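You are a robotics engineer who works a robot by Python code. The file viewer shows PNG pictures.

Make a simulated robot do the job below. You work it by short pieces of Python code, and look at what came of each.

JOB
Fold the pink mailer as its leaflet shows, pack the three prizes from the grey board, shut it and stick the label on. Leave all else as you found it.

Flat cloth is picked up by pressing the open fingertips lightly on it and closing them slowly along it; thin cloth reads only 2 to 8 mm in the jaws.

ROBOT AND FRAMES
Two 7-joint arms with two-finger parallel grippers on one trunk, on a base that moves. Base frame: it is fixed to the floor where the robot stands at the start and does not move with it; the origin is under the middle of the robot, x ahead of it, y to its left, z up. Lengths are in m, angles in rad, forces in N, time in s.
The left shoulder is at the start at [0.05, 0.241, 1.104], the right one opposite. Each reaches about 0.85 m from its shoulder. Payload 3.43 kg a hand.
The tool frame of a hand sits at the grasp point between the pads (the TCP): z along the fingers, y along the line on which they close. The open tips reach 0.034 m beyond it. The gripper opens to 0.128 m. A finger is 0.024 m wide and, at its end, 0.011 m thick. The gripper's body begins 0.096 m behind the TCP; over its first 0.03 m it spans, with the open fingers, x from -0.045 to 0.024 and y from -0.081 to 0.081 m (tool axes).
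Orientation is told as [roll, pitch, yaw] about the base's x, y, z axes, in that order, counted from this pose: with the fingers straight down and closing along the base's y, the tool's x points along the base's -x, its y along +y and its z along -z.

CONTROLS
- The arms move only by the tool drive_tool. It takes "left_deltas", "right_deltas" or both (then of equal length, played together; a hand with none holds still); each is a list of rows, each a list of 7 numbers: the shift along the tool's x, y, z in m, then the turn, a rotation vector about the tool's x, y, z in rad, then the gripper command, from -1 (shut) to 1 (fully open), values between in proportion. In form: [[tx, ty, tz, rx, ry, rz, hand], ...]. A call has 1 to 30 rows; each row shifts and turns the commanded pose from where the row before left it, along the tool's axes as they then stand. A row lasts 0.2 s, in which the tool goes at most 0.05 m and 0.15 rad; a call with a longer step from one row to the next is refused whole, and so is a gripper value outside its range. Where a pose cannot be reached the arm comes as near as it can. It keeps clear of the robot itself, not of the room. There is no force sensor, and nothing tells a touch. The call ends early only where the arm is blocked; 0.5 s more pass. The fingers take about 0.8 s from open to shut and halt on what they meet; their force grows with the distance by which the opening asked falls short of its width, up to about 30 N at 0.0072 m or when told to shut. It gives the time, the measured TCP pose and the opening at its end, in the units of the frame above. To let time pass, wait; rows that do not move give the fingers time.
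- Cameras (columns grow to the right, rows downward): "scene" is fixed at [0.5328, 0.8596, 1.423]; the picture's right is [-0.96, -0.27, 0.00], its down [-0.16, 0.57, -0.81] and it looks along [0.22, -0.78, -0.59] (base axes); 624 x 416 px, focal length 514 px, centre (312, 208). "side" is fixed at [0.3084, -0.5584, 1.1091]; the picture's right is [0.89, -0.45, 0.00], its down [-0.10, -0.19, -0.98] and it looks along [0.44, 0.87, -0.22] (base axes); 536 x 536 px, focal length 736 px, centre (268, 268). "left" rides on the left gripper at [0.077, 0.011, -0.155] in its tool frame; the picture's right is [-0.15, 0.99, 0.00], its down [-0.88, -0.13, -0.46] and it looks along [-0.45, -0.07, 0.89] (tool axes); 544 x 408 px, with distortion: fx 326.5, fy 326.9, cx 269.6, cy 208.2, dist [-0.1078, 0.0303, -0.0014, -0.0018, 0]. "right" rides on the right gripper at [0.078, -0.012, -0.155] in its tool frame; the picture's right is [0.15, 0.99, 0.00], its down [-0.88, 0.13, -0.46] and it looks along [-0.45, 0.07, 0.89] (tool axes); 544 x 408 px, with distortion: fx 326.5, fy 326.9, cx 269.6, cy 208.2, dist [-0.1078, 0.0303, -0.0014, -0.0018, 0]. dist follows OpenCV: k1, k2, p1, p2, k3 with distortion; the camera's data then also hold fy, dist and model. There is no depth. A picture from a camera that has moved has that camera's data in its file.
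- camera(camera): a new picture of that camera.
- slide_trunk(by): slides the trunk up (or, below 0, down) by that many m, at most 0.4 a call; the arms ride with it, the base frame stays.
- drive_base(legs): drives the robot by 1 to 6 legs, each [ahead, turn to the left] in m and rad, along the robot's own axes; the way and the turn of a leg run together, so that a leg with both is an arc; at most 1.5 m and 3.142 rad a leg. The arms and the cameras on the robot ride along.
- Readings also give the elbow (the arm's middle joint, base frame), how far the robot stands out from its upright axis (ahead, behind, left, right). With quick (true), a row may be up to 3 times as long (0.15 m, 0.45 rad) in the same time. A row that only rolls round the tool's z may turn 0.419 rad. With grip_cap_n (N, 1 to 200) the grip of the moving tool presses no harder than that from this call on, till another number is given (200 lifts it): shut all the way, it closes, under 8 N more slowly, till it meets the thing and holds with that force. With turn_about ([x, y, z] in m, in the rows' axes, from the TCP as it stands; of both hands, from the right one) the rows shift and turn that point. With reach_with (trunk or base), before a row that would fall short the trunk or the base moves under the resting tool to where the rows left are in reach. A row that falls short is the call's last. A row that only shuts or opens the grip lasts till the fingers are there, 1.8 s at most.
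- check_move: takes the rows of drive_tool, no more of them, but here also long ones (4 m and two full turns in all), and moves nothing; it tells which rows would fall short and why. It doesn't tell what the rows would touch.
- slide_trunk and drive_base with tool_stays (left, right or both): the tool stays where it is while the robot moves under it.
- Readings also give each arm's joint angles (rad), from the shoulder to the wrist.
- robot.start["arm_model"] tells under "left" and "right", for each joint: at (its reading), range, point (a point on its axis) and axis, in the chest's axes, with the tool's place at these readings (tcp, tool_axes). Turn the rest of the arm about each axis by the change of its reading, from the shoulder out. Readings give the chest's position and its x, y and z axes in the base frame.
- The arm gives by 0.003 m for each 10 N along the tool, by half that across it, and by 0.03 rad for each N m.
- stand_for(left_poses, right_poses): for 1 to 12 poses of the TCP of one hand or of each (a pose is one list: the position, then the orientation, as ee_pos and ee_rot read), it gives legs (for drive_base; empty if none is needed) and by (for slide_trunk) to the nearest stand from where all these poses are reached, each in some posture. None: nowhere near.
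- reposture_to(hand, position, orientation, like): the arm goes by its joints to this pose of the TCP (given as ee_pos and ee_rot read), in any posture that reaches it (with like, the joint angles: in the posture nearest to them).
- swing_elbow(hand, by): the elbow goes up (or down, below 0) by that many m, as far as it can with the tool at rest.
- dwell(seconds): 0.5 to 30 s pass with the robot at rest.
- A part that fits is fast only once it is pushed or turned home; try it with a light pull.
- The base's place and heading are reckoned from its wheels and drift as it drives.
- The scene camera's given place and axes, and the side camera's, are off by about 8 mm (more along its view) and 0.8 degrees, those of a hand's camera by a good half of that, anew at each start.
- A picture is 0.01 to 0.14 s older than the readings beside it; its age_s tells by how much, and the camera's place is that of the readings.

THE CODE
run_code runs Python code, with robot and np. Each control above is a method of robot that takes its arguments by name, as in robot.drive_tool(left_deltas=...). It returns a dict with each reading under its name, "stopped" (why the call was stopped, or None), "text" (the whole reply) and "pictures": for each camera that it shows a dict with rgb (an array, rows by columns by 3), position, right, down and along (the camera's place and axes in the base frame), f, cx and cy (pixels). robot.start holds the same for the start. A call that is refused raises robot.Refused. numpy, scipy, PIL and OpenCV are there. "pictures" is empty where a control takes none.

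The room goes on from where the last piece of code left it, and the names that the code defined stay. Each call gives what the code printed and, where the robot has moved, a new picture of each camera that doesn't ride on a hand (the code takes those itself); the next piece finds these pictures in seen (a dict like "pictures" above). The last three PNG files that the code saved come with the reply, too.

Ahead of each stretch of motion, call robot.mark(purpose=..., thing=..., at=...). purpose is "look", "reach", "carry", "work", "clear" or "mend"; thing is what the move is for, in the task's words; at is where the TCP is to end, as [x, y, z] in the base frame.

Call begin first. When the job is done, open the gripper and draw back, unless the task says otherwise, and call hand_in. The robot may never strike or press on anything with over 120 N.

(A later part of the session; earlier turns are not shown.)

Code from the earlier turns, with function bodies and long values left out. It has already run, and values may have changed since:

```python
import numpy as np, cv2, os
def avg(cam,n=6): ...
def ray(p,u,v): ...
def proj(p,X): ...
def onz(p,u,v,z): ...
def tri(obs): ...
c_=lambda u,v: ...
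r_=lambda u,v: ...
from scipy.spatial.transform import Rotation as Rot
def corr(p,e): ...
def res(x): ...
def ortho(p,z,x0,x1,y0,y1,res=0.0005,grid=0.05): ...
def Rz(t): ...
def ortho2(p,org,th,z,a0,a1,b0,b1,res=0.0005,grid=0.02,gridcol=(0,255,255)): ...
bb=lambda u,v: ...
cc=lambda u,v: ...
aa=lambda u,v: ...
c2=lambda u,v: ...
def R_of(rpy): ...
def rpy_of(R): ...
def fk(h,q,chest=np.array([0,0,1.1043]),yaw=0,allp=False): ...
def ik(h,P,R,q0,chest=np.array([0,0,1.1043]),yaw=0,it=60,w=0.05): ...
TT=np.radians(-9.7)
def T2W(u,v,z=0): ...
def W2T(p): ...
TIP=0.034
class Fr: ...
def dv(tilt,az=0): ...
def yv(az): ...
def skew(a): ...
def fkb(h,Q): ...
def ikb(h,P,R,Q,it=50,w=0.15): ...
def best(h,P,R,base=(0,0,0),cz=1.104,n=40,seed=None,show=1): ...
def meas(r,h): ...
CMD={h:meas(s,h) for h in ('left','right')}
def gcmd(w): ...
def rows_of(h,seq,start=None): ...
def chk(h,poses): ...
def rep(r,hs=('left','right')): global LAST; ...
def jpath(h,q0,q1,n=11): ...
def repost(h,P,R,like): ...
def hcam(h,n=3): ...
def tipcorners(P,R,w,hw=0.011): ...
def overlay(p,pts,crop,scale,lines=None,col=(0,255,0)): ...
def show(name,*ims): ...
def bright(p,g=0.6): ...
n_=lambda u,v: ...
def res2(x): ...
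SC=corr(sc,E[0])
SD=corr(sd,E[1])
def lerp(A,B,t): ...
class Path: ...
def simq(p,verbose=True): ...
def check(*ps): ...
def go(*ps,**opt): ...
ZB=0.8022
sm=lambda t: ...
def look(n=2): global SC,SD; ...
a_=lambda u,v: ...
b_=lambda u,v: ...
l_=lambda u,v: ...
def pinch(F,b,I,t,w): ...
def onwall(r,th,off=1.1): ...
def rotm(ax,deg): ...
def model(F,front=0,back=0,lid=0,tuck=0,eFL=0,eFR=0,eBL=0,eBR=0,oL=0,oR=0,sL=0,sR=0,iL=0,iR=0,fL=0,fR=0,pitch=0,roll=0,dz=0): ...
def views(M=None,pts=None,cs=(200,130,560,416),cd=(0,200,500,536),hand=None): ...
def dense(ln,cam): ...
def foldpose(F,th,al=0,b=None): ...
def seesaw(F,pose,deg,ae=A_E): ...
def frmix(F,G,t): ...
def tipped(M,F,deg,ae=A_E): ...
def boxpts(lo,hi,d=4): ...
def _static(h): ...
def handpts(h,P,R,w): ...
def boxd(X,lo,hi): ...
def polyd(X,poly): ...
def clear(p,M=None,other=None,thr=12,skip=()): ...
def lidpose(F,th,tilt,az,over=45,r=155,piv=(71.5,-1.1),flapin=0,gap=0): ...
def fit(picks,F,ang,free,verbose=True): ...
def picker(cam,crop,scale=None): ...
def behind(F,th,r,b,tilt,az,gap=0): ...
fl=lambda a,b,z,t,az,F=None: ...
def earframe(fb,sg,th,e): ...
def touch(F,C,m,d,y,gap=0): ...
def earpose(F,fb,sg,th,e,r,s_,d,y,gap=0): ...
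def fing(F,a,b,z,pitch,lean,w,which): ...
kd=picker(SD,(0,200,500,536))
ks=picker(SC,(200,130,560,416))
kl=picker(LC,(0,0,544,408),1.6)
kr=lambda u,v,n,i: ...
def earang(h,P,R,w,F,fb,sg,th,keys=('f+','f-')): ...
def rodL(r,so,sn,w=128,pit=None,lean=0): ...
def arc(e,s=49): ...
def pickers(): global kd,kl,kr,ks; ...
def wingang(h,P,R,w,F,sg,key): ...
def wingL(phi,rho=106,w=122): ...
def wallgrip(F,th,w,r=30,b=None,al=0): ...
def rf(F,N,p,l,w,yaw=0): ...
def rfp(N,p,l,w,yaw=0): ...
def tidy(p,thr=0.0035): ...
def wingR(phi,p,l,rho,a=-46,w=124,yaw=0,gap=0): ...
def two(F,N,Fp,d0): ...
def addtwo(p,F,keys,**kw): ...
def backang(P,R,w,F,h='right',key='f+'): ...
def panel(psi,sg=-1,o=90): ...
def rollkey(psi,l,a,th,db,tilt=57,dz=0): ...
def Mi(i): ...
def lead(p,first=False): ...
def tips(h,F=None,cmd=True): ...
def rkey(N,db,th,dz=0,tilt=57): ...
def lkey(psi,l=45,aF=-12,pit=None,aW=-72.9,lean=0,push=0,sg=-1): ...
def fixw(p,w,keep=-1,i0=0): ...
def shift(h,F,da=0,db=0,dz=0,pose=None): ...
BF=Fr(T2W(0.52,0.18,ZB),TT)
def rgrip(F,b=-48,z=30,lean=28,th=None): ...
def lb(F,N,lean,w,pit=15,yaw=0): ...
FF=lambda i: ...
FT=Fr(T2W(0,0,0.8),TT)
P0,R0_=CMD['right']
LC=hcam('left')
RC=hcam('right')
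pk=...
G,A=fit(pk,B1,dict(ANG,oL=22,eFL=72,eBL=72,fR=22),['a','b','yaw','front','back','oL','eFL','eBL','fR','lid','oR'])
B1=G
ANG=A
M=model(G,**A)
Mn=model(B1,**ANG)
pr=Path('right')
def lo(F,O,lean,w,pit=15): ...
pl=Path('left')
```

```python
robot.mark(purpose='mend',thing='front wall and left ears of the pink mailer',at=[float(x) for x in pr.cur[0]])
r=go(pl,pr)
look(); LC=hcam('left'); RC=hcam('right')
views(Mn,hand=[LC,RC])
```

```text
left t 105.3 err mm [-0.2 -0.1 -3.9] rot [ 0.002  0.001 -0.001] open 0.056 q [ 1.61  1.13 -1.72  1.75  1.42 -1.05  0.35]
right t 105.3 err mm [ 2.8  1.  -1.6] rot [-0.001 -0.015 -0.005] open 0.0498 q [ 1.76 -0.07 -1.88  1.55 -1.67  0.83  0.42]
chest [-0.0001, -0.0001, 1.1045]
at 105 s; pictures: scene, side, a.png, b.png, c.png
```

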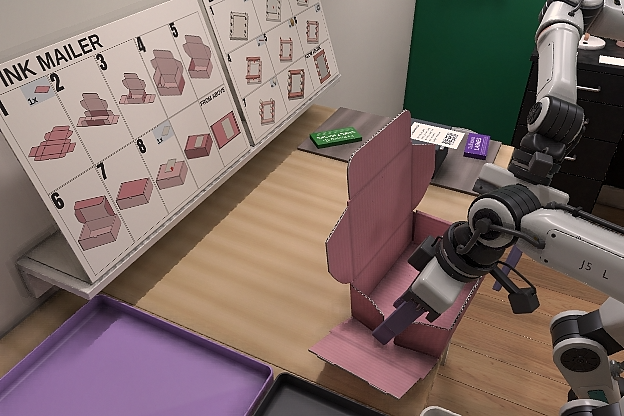

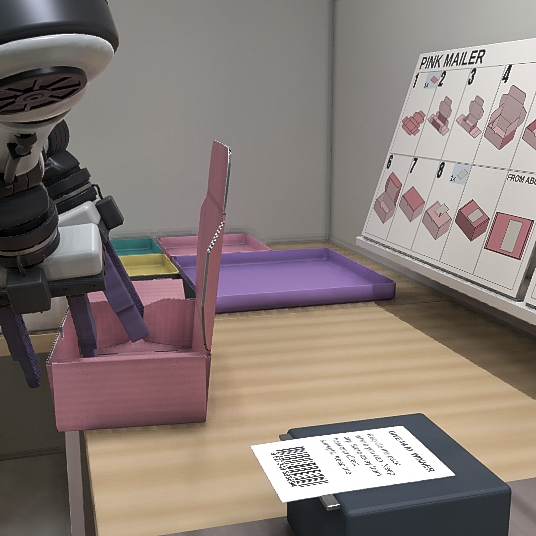

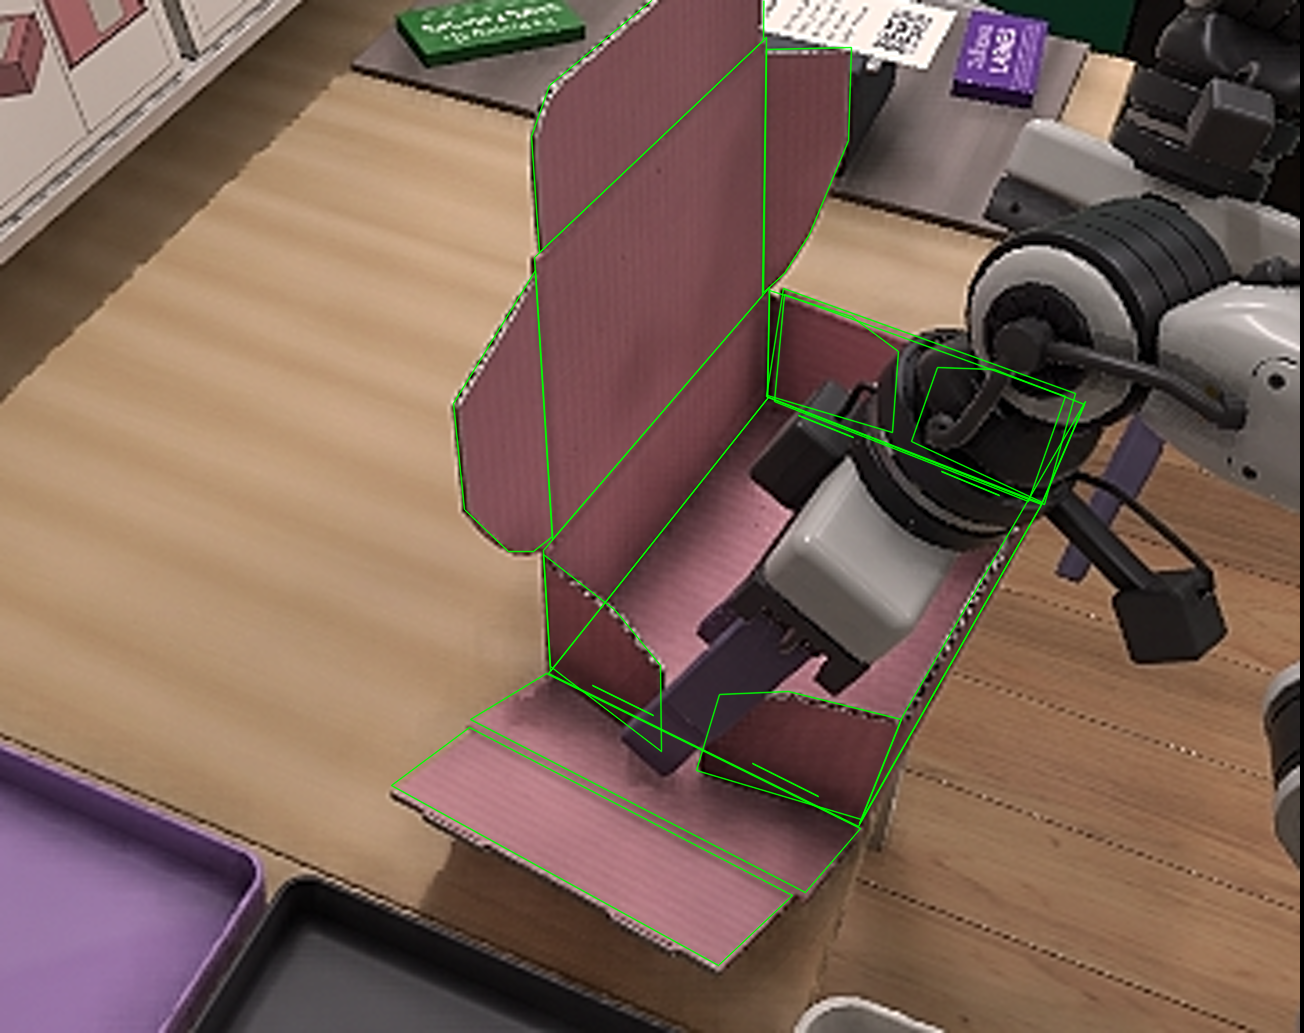

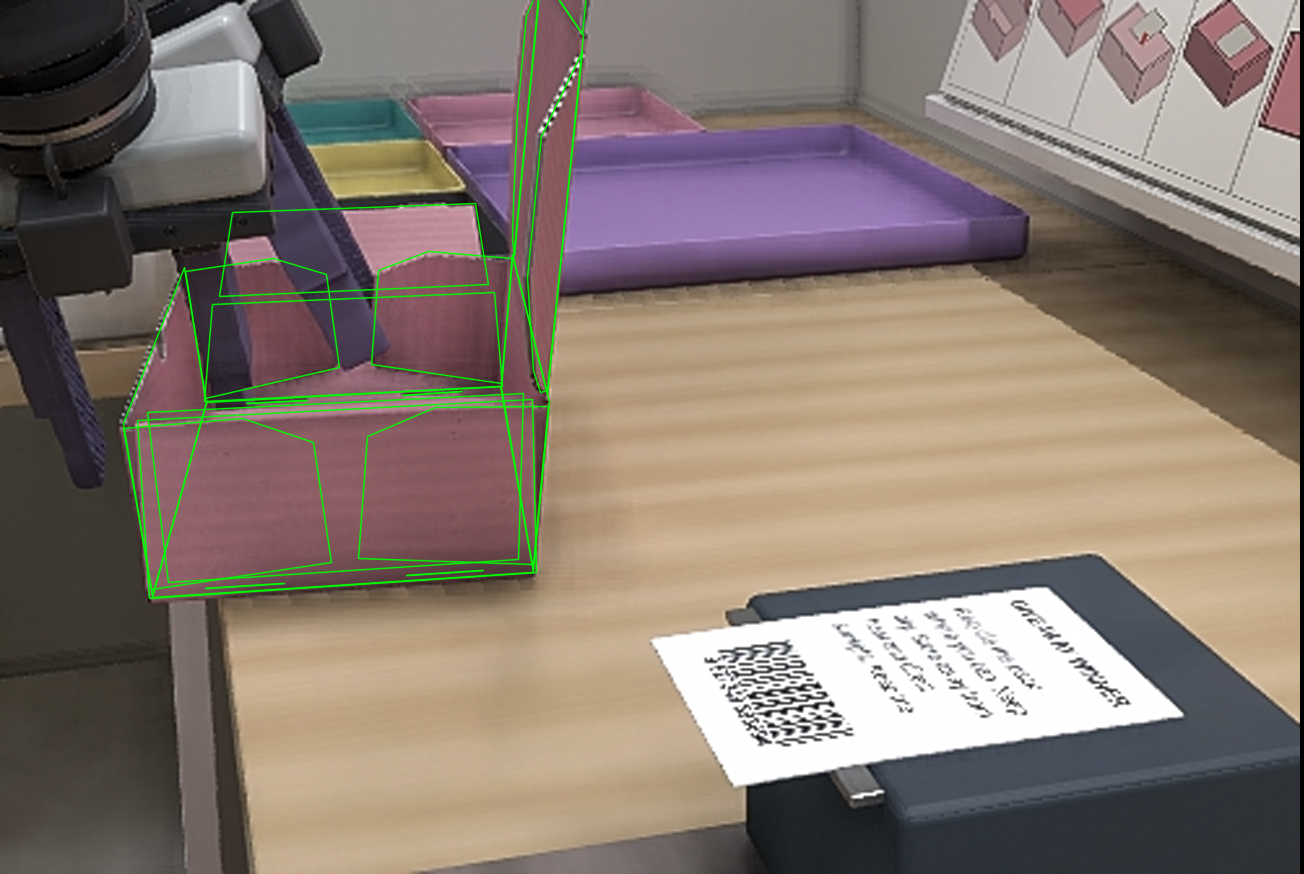

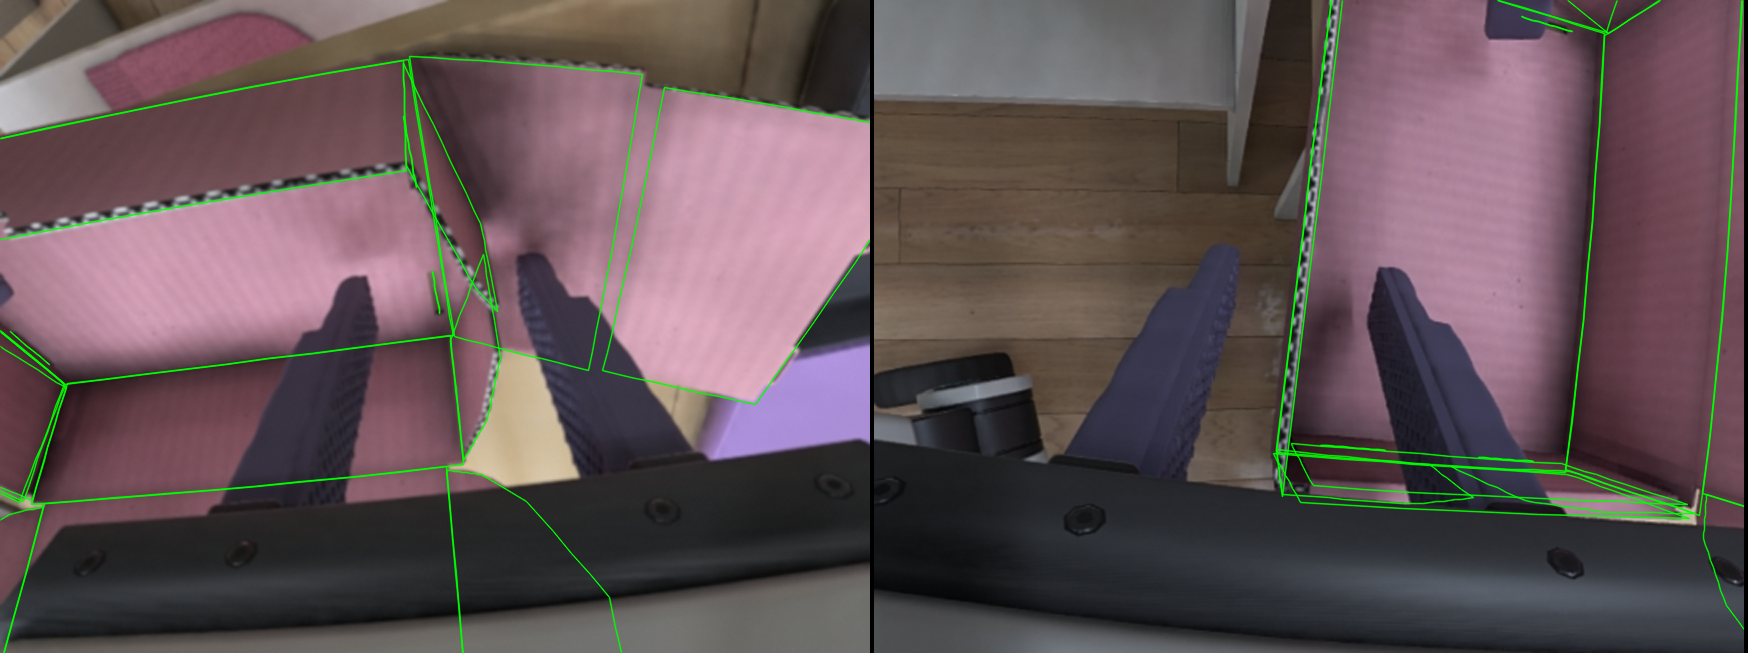

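```python
pr=Path('right'); pr.wait(1,0.025).wait(1,0.0).wait(1)
pl=Path('left'); pl.wait(3); pl.to(lo(B1,(7,113,29),0,56,25),n=3)
robot.mark(purpose='mend',thing='left ears of the pink mailer in again',at=[float(x) for x in pl.cur[0]])
r=go(pl,pr)
look(); LC=hcam('left'); RC=hcam('right')
ANG.update(eFL=93,eBL=93,oL=40)
views(model(B1,**ANG),hand=[LC,RC])
```

```text
left t 107.5 err mm [ 0.3  0.6 -1.7] rot [0.003 0.004 0.002] open 0.0558 q [ 1.61  1.1  -1.71  1.82  1.36 -1.07  0.47]
right t 107.5 err mm [ 2.4  0.9 -1.8] rot [ 0.001 -0.012 -0.005] open 0.0027 q [ 1.76 -0.06 -1.88  1.55 -1.67  0.83  0.42]
chest [-0.0, -0.0, 1.1044]
at 108 s; pictures: scene, side, a.png, b.png, c.png
```

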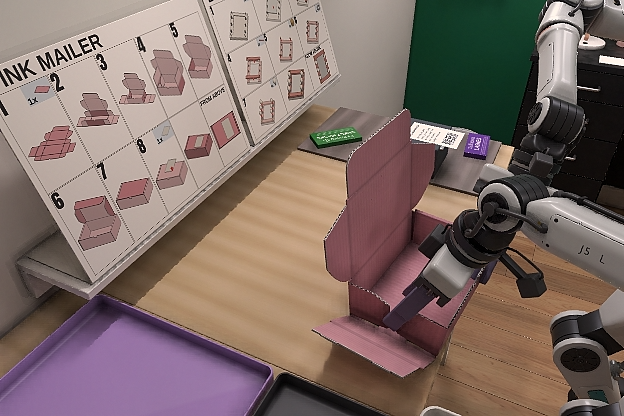

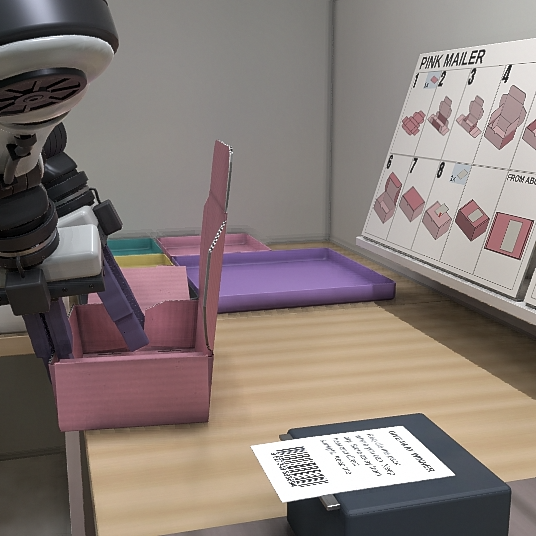

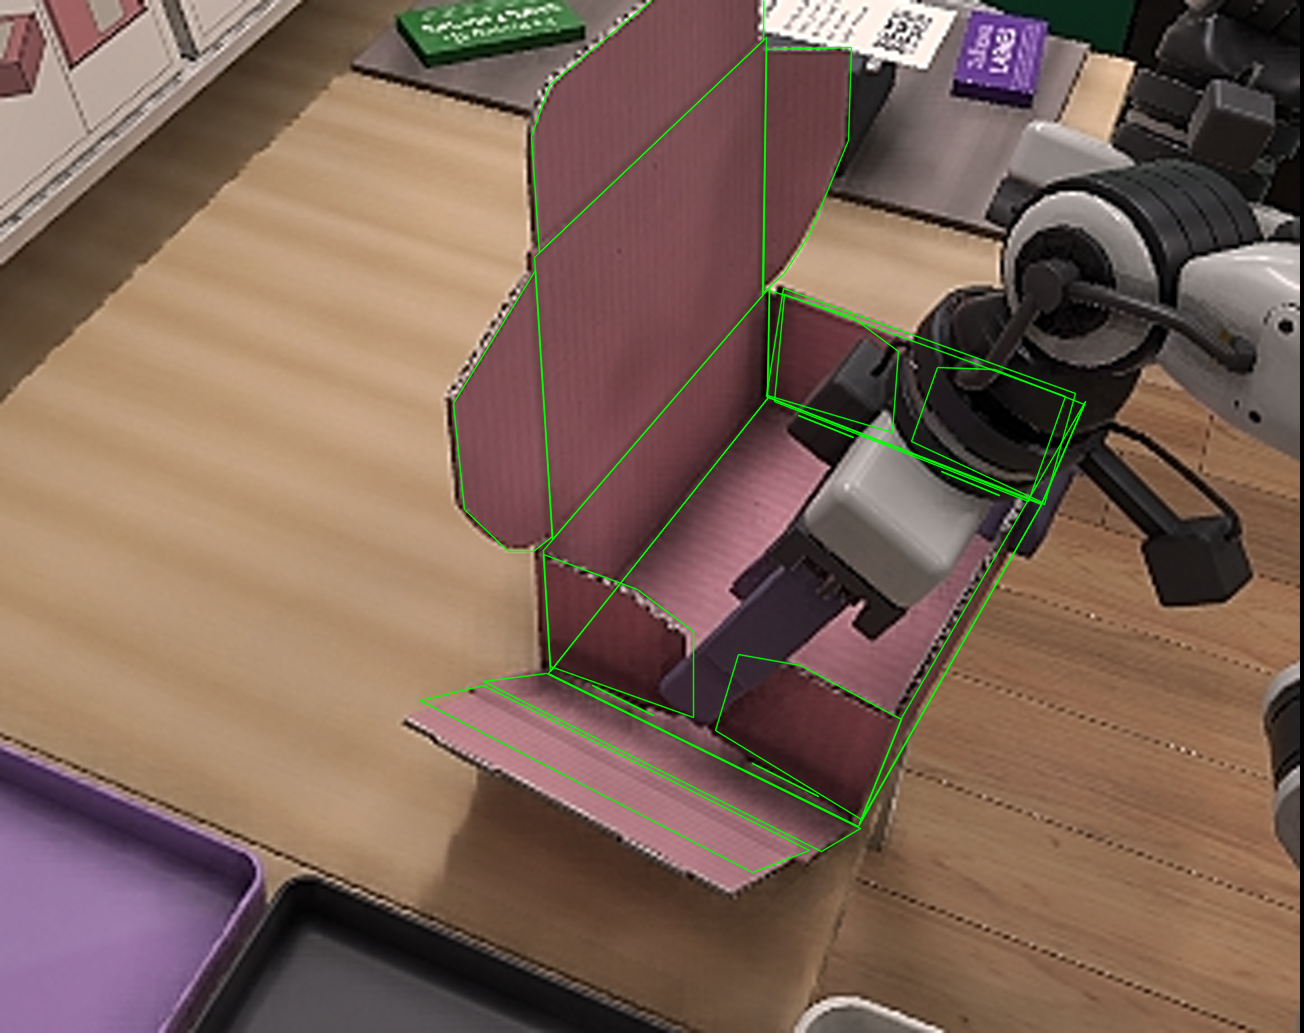

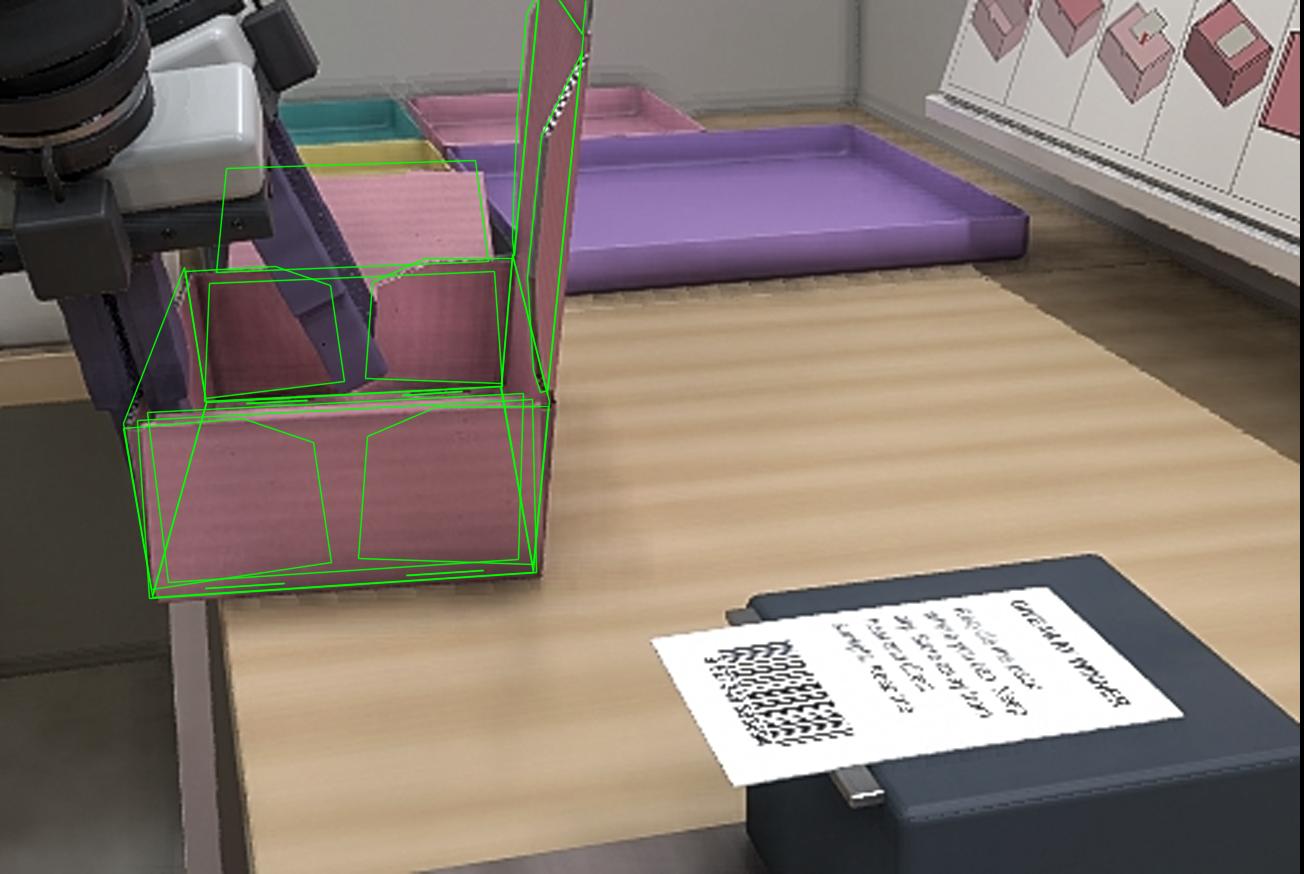

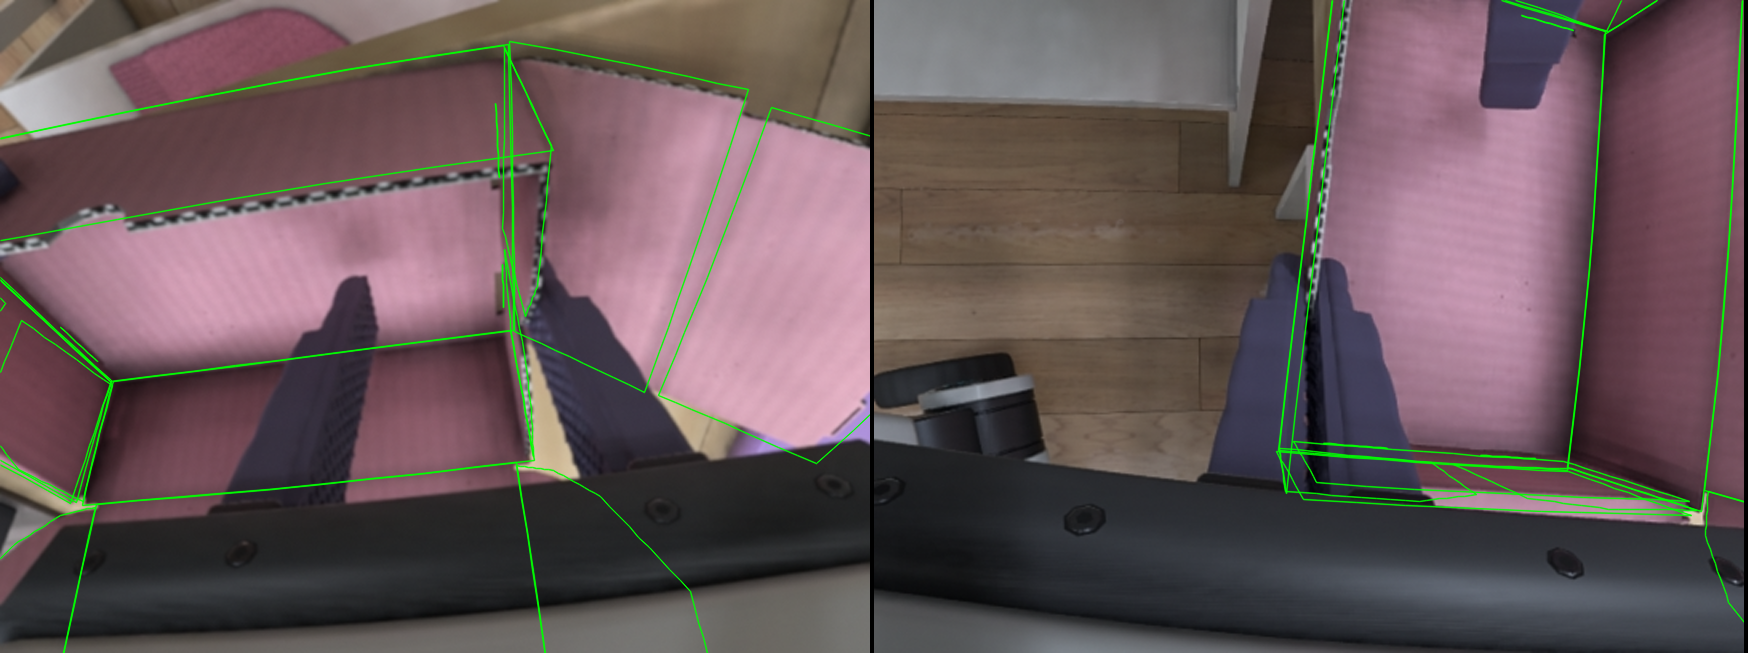

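```python
ANG.update(oL=38,eFL=80,eBL=80,front=85)
Bg=B1
Fs=[frmix(Bg,BF,sm(t)) for t in np.linspace(0,1,8)[1:]]; nd=3
FF=lambda i: Bg if i<nd else Fs[min(i-nd,6)]
pr=Path('right'); pr.wait(nd)
for F in Fs: pr.to(rgrip(F,-45,32,28,84.7),n=1)
pl=Path('left')
pl.to(lo(Bg,(-24,119,100),0,56,24),n=3)
pl.thru([lo(Bg,(-10,135,135),14,56,22),lb(BF,(0,240,140),34,56,20)],n=7)
nl=len(pl)
pl.thru([lb(BF,(3,252,104),44,56,20),lb(BF,(5,232,72),47,56,20)],n=3)
for i,(P,R,w) in enumerate(pl.seq): print('L',i,np.round(FF(i).inv(P+TIP*R[:,2]-R[:,1]*(w/2+.005))),np.round(FF(i).inv(P+TIP*R[:,2]+R[:,1]*(w/2+.005))))
clear(pr,lambda i:model(FF(i),**ANG),other=pl,thr=20,skip=('front',)); clear(pl,lambda i:model(FF(i),**ANG),other=False,thr=20); check(pl,pr)
```

```text
L 0 [-3. 49. 53.] [ -3. 115.  53.]
L 1 [-14.  51.  76.] [-14. 117.  76.]
L 2 [-24.  53. 100.] [-24. 119. 100.]
L 3 [-22.  66. 118.] [-21. 132. 112.]
L 4 [-23.  90. 134.] [-21. 155. 123.]
L 5 [-23. 123. 144.] [-21. 186. 127.]
L 6 [-21. 159. 146.] [-19. 221. 124.]
L 7 [-17. 194. 145.] [-14. 254. 118.]
L 8 [ -9. 222. 143.] [ -8. 280. 110.]
L 9 [ -0. 240. 140.] [  0. 295. 103.]
L 10 [  2. 247. 120.] [  2. 297.  78.]
L 11 [  3. 246.  96.] [  3. 293.  50.]
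L 12 [  5. 232.  72.] [  5. 277.  24.]
   right ('cam', 'otherhand') [(1, 39)]
   left ('f+', 'eFL') [(0, -1), (1, 7)]
   left ('f+', 'eBL') [(0, 5)]
   left ('f-', 'iL') [(11, 16), (12, 8)]
left 13 rows; model: worst margin 0.57 err 0.0000 end q [ 1.22  0.95 -1.19  0.86  2.23 -1.4  -0.24]
right 10 rows; model: worst margin 0.34 err 0.0000 end q [ 1.61  0.42 -1.72  1.8  -1.65  0.94 -0.02]
every row is in reach
at 108 s; pictures: scene, side
```

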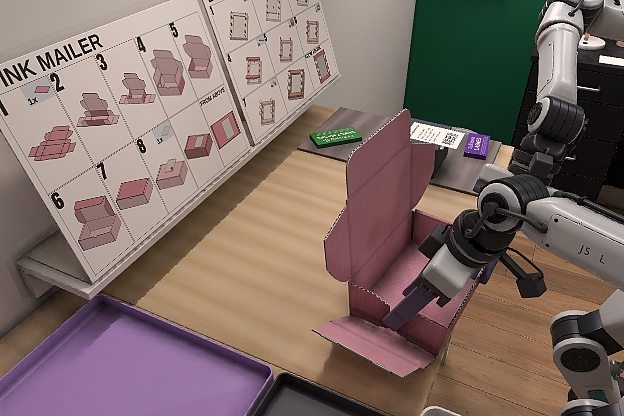

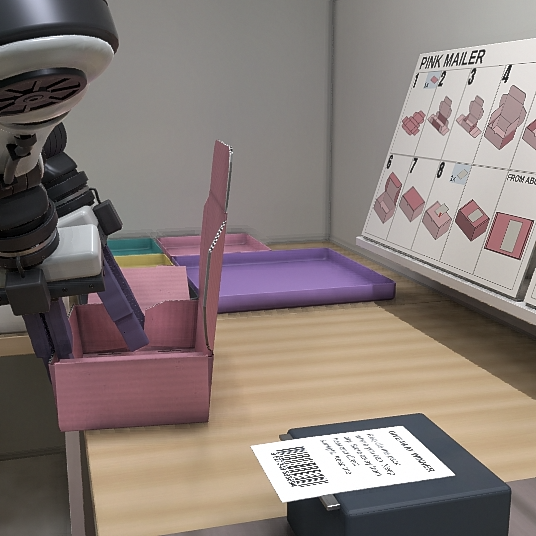

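```python
pl.seq=pl.seq[:nl]; pl.cur=pl.seq[-1]
robot.mark(purpose='carry',thing='pink mailer fully onto the table',at=[float(x) for x in pr.cur[0]])
r=go(pl,pr)
B1=BF
look(); LC=hcam('left'); RC=hcam('right')
views(model(B1,**ANG),cs=(230,60,560,350),cd=(0,100,500,536),hand=[LC,RC])
```

```text
left t 110.6 err mm [ 0.7  1.4 -2.4] rot [ 0.004 -0.002  0.004] open 0.0557 q [ 1.62  1.05 -1.56  1.09  2.18 -1.35 -0.07]
right t 110.6 err mm [ 4.  -1.7  1. ] rot [-0.006 -0.011 -0.   ] open 0.0027 q [ 1.77  0.39 -1.9   1.8  -1.55  0.79 -0.01]
chest [0.0001, 0.0, 1.1022]
at 111 s; pictures: scene, side, a.png, b.png, c.png
```

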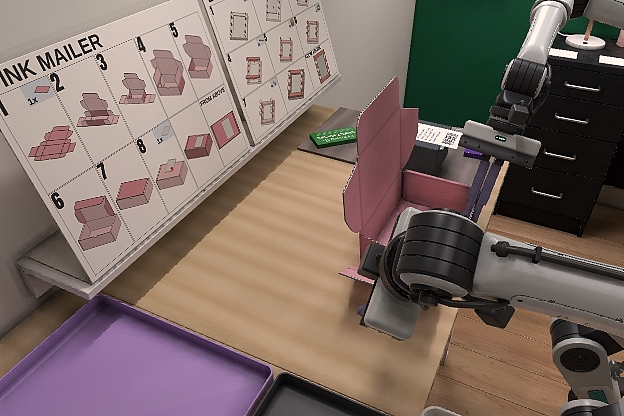

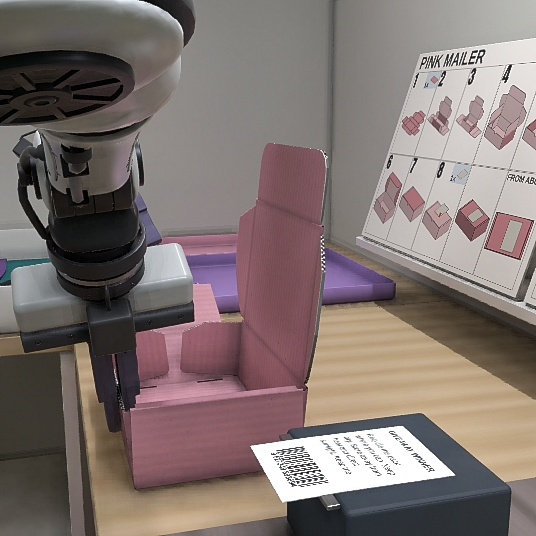

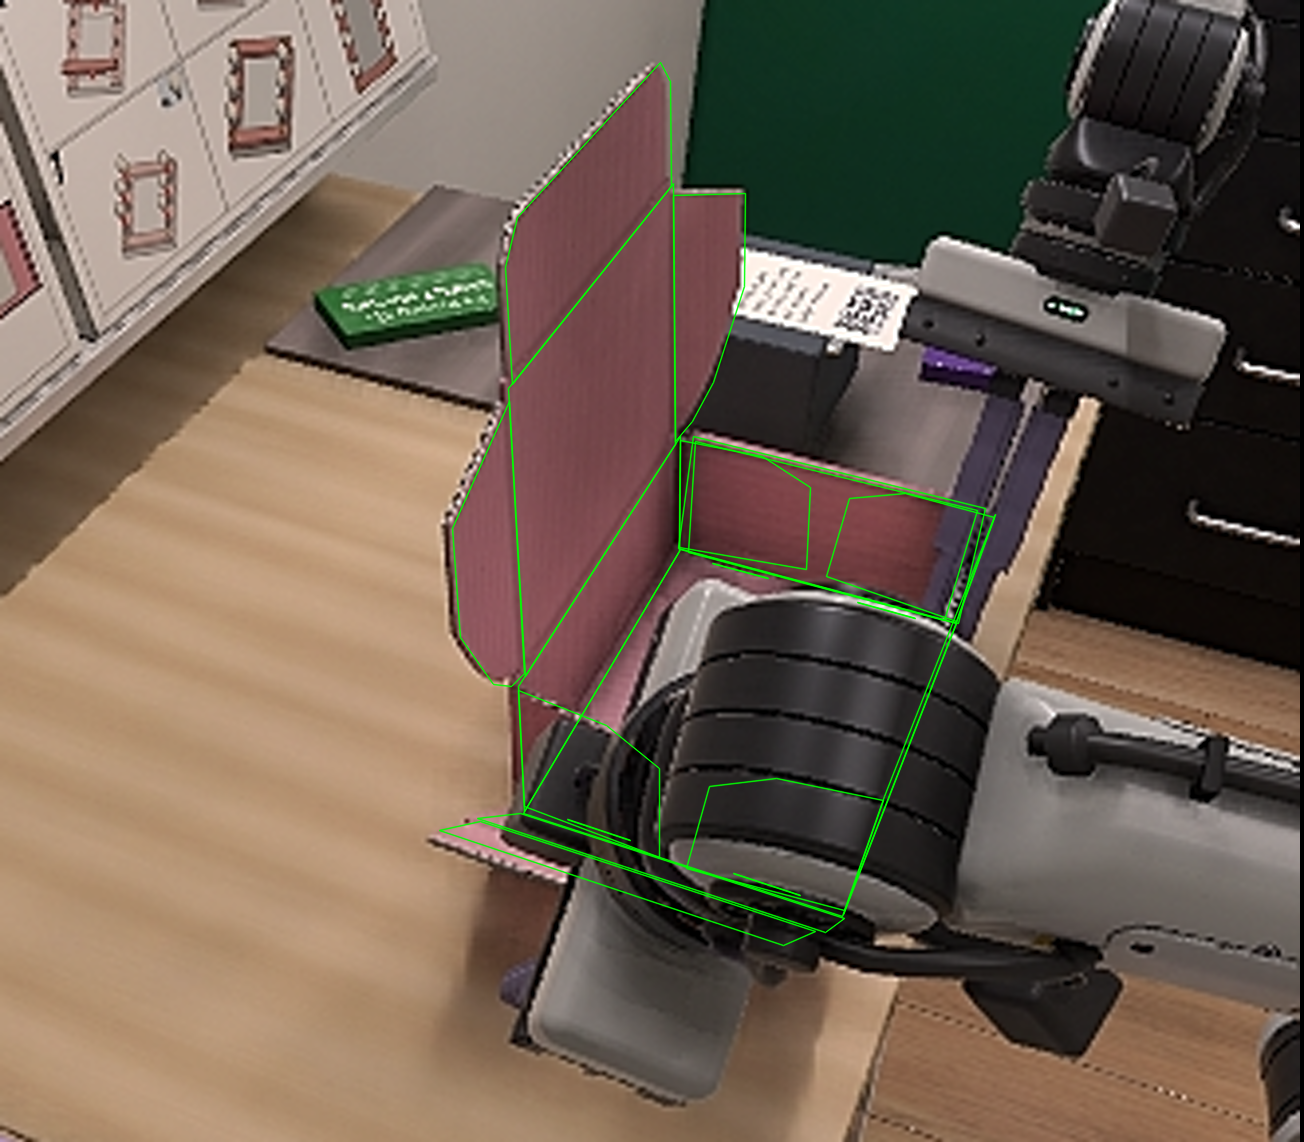

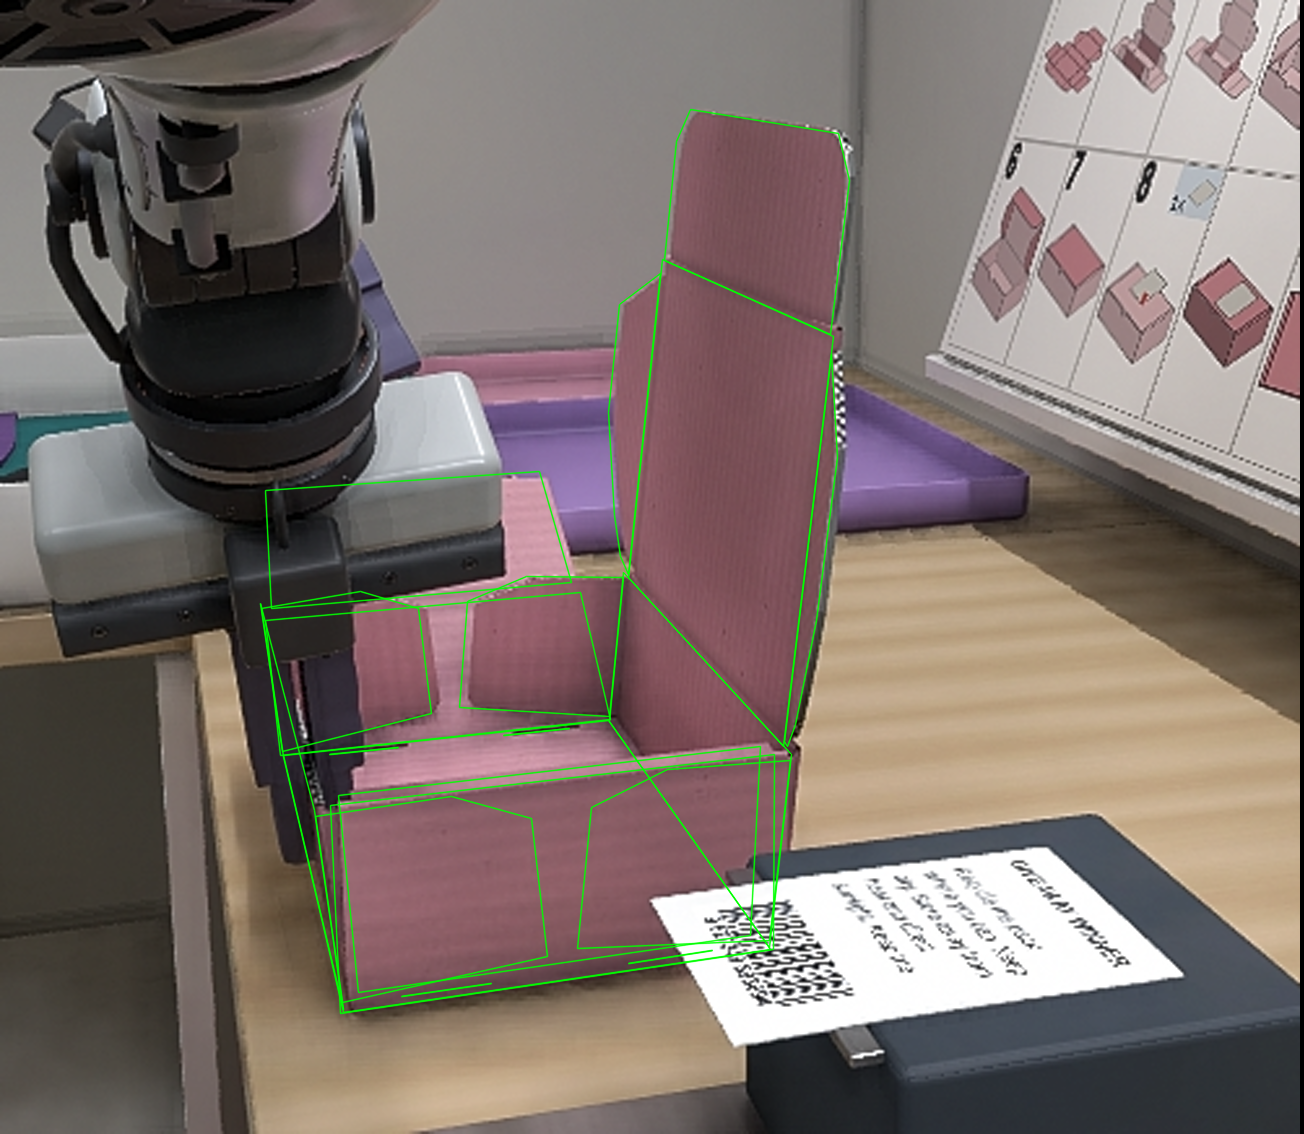

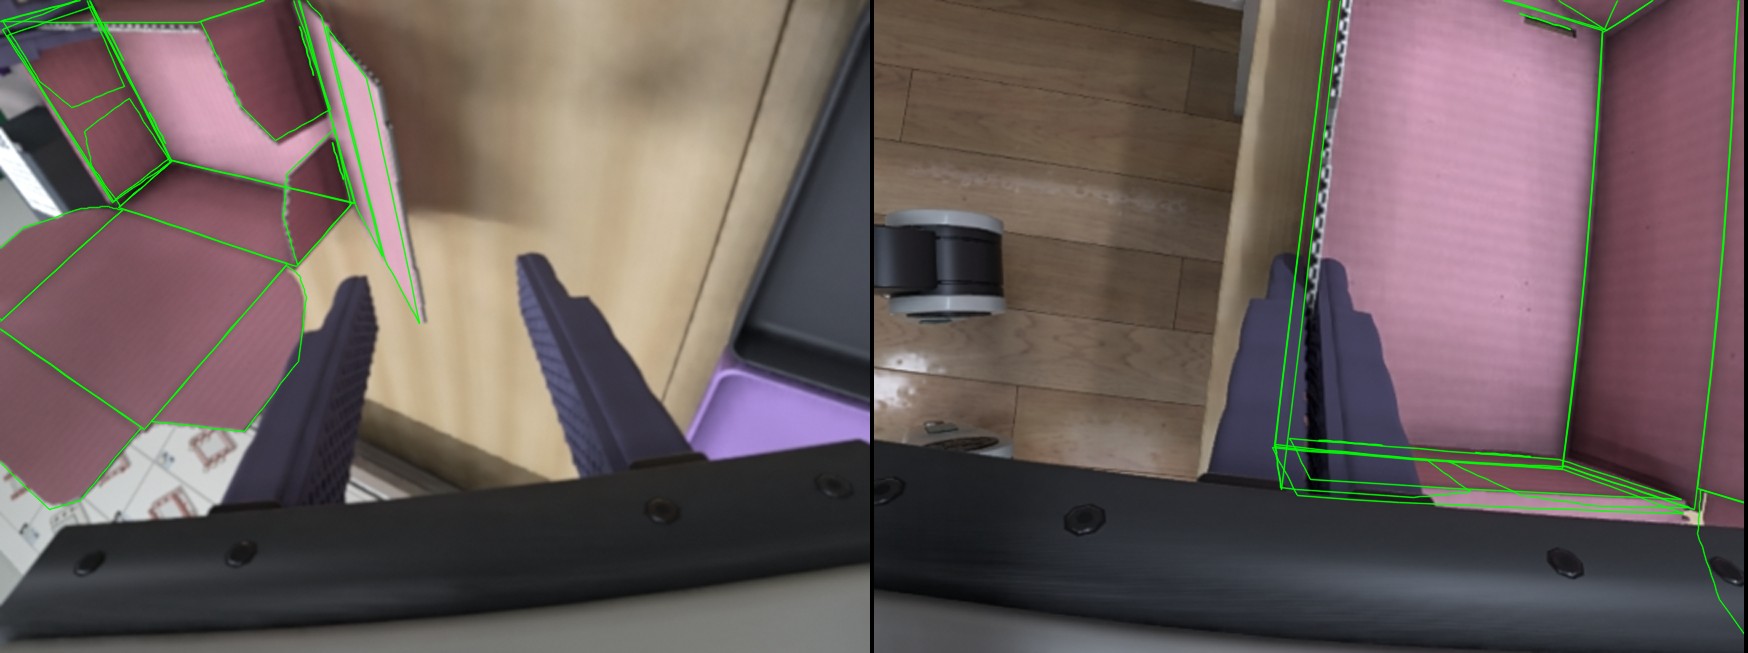

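```python
pickers(); kd=picker(SD,(0,100,500,536)); ks=picker(SC,(230,60,560,350))
pk=[kd(347,1014,'oR',0),kd(333,812,'oR',3),kd(779,762,'oR',2),kd(796,752,'back',3),kd(549,477,'iL',2),kd(839,328,'lid',3),kd(665,258,'lid',2),kd(438,708,'eFL',1),kd(468,703,'eBL',1),kd(579,729,'slotL1',1),
    ks(430,839,'iL',2),ks(446,522,'fL',4),ks(504,387,'lid',2),ks(514,688,'back',2),ks(745,192,'fR',4),kl(425,321,'iL',2),kl(384,87,'iL',3),kl(203,30,'front',2),kl(296,268,'back',2),kr(1574,35,'slotL1',1)]
G,A=fit(pk,B1,dict(ANG),['a','b','yaw','front','back','oL','eFL','eBL','fR','lid'])
print(W2T(G.c),np.degrees(G.th-TT)); B1=G; ANG=A
def wingL2(phi,lean,rho,pit=20,w=56,a=3,gap=0):
    f=np.radians(phi); e=np.array([0,np.cos(f),np.sin(f)]); n=np.array([0,-np.sin(f),np.cos(f)]); H=np.array([0,112.5,-1.1])
    N=H+rho*e+(a,0,0); P,R=lb(B1,N,lean,w,pit); X=B1.inv(handpts('left',P,R,w/1000)['f-'])-H; k=X@e<146
    return lb(B1,N-n*((X[k]@n).max()+1.1+gap),lean,w,pit)
def panelL(psi):
    s=np.radians(min(90,psi*0.85)); p=np.radians(psi); ap=np.array([0,112.5-5.5*np.sin(s),69.9+5.5*np.cos(s)])
    return ap,np.array([0,-np.sin(p),np.cos(p)]),np.array([0,np.cos(p),np.sin(p)])
def rollL(psi,l,lean,pit=15,a=3,w=None,bO=114.2,push=0):
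    "inner finger on the panel; w=None: opening such that the outer pad is at bO"
    ap,u,m=panelL(psi); N=ap+l*u+(a,0,0)+5*m; ww=w or 50
    for _ in range(4):
        P,R=lb(B1,N,lean,ww,pit); Hh=handpts('left',P,R,ww/1000); X=B1.inv(Hh['f-'])-ap; k=(X@u>0)&(X@u<68)
        N=N+m*(1.1-push-(X[k]@m).min())
        if w is None:
            P,R=lb(B1,N,lean,ww,pit); Y=B1.inv(handpts('left',P,R,ww/1000)['f+']); ww+=(bO-Y[Y[:,2]<70,1].min())/np.cos(np.radians(lean))
    return lb(B1,N,lean,ww,pit),ww/1000
pl=Path('left')
pl.thru([lb(B1,(3,256,102),44,56,20),wingL2(35,47,122,gap=5)],n=4); n0=len(pl)
phis=[44,54,64,74,83,90]
for f in phis: pl.to(wingL2(f,np.interp(f,[35,60,90],[47,42,30]),np.interp(f,[35,90],[122,124]),pit=np.interp(f,[35,90],[20,16])),n=1)
n1=len(pl); psis=[18,38,58,78,95]
for ps_ in psis:
    o,w=rollL(ps_,np.interp(ps_,[0,95],[50,46]),np.interp(ps_,[0,95],[30,24]),w=56); pl.to(o,w,n=1)
n2=len(pl); ps2=[110,124,138,151,163]
for ps_ in ps2:
    o,w=rollL(ps_,np.interp(ps_,[110,163],[46,54]),np.interp(ps_,[110,140,163],[21,13,5])); pl.to(o,w,n=1)
psi_all=[0]*n1+psis+ps2; phi_all=[36]*n0+phis+[90]*10
for i,(P,R,w) in enumerate(pl.seq): print('L',i,np.round(B1.inv(P+TIP*R[:,2]-R[:,1]*(w/2+.005))),np.round(B1.inv(P+TIP*R[:,2]+R[:,1]*(w/2+.005))),round(w*1000,1),round(np.linalg.norm(Rot.from_matrix((pl.seq[i-1][1] if i else CMD['left'][1]).T@R).as_rotvec()),3))
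def Mi(i): s=min(90,psi_all[i]*0.85); e=80 if i<n0+2 else 90; return model(B1,**dict(ANG,oL=phi_all[i],sL=s,iL=psi_all[i]-s,eFL=e,eBL=e))
clear(pl,Mi,thr=14); check(pl)
```

```text
{'a': 2.5, 'b': -1.3, 'yaw': -0.6, 'front': 85.0, 'back': 84.3, 'oL': 35.6, 'eFL': 76.2, 'eBL': 73.9, 'fR': 15.9, 'lid': -0.7} res px [1.  2.6 2.6 1.6 0.9 3.5 1.5 0.9 0.2 0.5 1.2 0.3 0.9 1.7 0.2 2.3 1.  2.2 1.  1.5]
[0.5225 0.1787 0.8022] -0.5881873602572291
L 0 [ -1. 249. 121.] [ -1. 300.  80.] 56.0 0.087
L 1 [  2. 249.  99.] [  2. 297.  53.] 56.0 0.078
L 2 [  3. 237.  77.] [  3. 283.  30.] 56.0 0.038
L 3 [  3. 221.  56.] [  3. 266.   8.] 56.0 0.024
L 4 [  3. 206.  79.] [  3. 252.  32.] 56.0 0.033
L 5 [  3. 190.  94.] [  3. 238.  49.] 56.0 0.037
L 6 [  3. 172. 107.] [  3. 222.  64.] 56.0 0.05
L 7 [  3. 152. 116.] [  3. 205.  77.] 56.0 0.071
L 8 [  3. 133. 121.] [  3. 188.  85.] 56.0 0.064
L 9 [  3. 118. 123.] [  3. 175.  90.] 56.0 0.05
L 10 [  3. 101. 124.] [  3. 159.  92.] 56.0 0.026
L 11 [  3.  84. 116.] [  3. 142.  85.] 56.0 0.022
L 12 [  3.  70. 102.] [  3. 130.  73.] 56.0 0.022
L 13 [ 3. 63. 87.] [  3. 123.  59.] 56.0 0.022
L 14 [ 3. 61. 73.] [  3. 121.  46.] 56.0 0.019
L 15 [ 3. 61. 60.] [  3. 120.  38.] 52.7 0.052
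L 16 [ 3. 63. 49.] [  3. 120.  31.] 49.3 0.065
L 17 [ 3. 68. 37.] [  3. 120.  25.] 43.1 0.065
L 18 [ 3. 76. 28.] [  3. 120.  20.] 34.5 0.076
L 19 [ 3. 85. 20.] [  3. 119.  17.] 24.7 0.073
   left ('f-', 'iL') [(2, 5), (3, 6), (4, 0), (5, 0), (6, 0), (7, 0), (8, 0), (9, 0), (10, 0), (11, 0), (12, 0), (13, 0), (14, 0), (15, 0), (16, 0), (17, 0), (18, 0), (19, 0)]
   left ('f+', 'table') [(3, 5)]
   left ('f+', 'oL') [(12, 11), (13, 3), (14, 2), (15, 1), (16, 1), (17, 1), (18, 1), (19, 1)]
   left ('f+', 'eFL') [(13, 6), (14, 4), (15, 3), (16, 3), (17, 3), (18, 3), (19, 3)]
   left ('f+', 'eBL') [(13, 9), (14, 5), (15, 4), (16, 4), (17, 4), (18, 3), (19, 3)]
   left ('f+', 'iL') [(13, 13), (19, 11)]
left 20 rows; model: worst margin 0.56 err 0.0000 end q [ 1.45  0.74 -1.47  1.61  1.38 -1.34  0.7 ]
every row is in reach
at 111 s; pictures: scene, side
```

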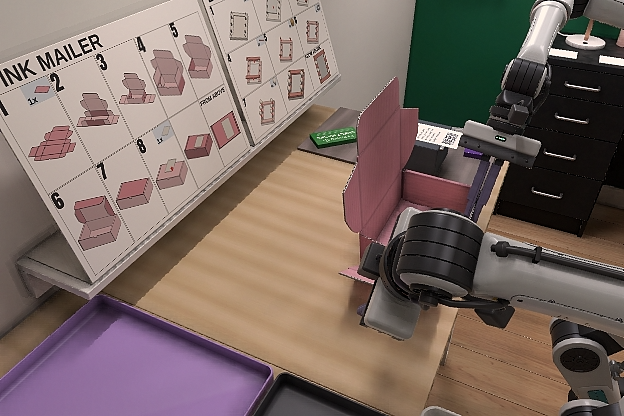

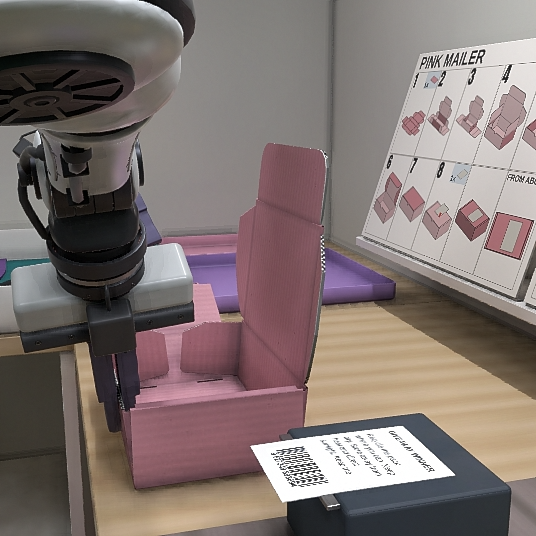

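```python
pl=Path('left')
pl.thru([lb(B1,(3,256,104),44,56,20),lb(B1,(3,234,72),47,56,20)],n=3)
pl.to(wingL2(38,47,131),n=1)
for f in (47,58): pl.to(wingL2(f,np.interp(f,[35,60,90],[47,42,30]),np.interp(f,[35,60],[130,124]),pit=np.interp(f,[35,90],[20,16])),n=1)
for i,(P,R,w) in enumerate(pl.seq): print('L',i,np.round(B1.inv(P+TIP*R[:,2]-R[:,1]*(w/2+.005))),np.round(B1.inv(P+TIP*R[:,2]+R[:,1]*(w/2+.005))))
robot.mark(purpose='work',thing='left side wall of the pink mailer',at=[float(x) for x in pl.cur[0]])
r=go(pl)
look(); LC=hcam('left'); RC=hcam('right')
ANG.update(oL=58,eFL=84,eBL=84)
views(model(B1,**ANG),cs=(230,60,560,350),cd=(0,100,500,536),hand=[LC,RC])
```

```text
L 0 [ -1. 249. 120.] [ -1. 300.  78.]
L 1 [  3. 249.  96.] [  3. 296.  50.]
L 2 [  3. 234.  72.] [  3. 279.  24.]
L 3 [  3. 221.  73.] [  3. 266.  25.]
L 4 [  3. 204.  87.] [  3. 251.  41.]
L 5 [  3. 184. 101.] [  3. 233.  57.]
left t 112.4 err mm [ 0.1  1.1 -4.6] rot [ 0.005 -0.001  0.005] open 0.0557 q [ 1.47  1.01 -1.53  1.12  2.3  -1.25 -0.09]
right t 112.4 err mm [ 4.3 -1.7  1.2] rot [-0.006 -0.011 -0.   ] open 0.0027 q [ 1.77  0.39 -1.9   1.8  -1.55  0.79 -0.01]
chest [-0.0006, 0.0009, 1.104]
at 112 s; pictures: scene, side, a.png, b.png, c.png
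```

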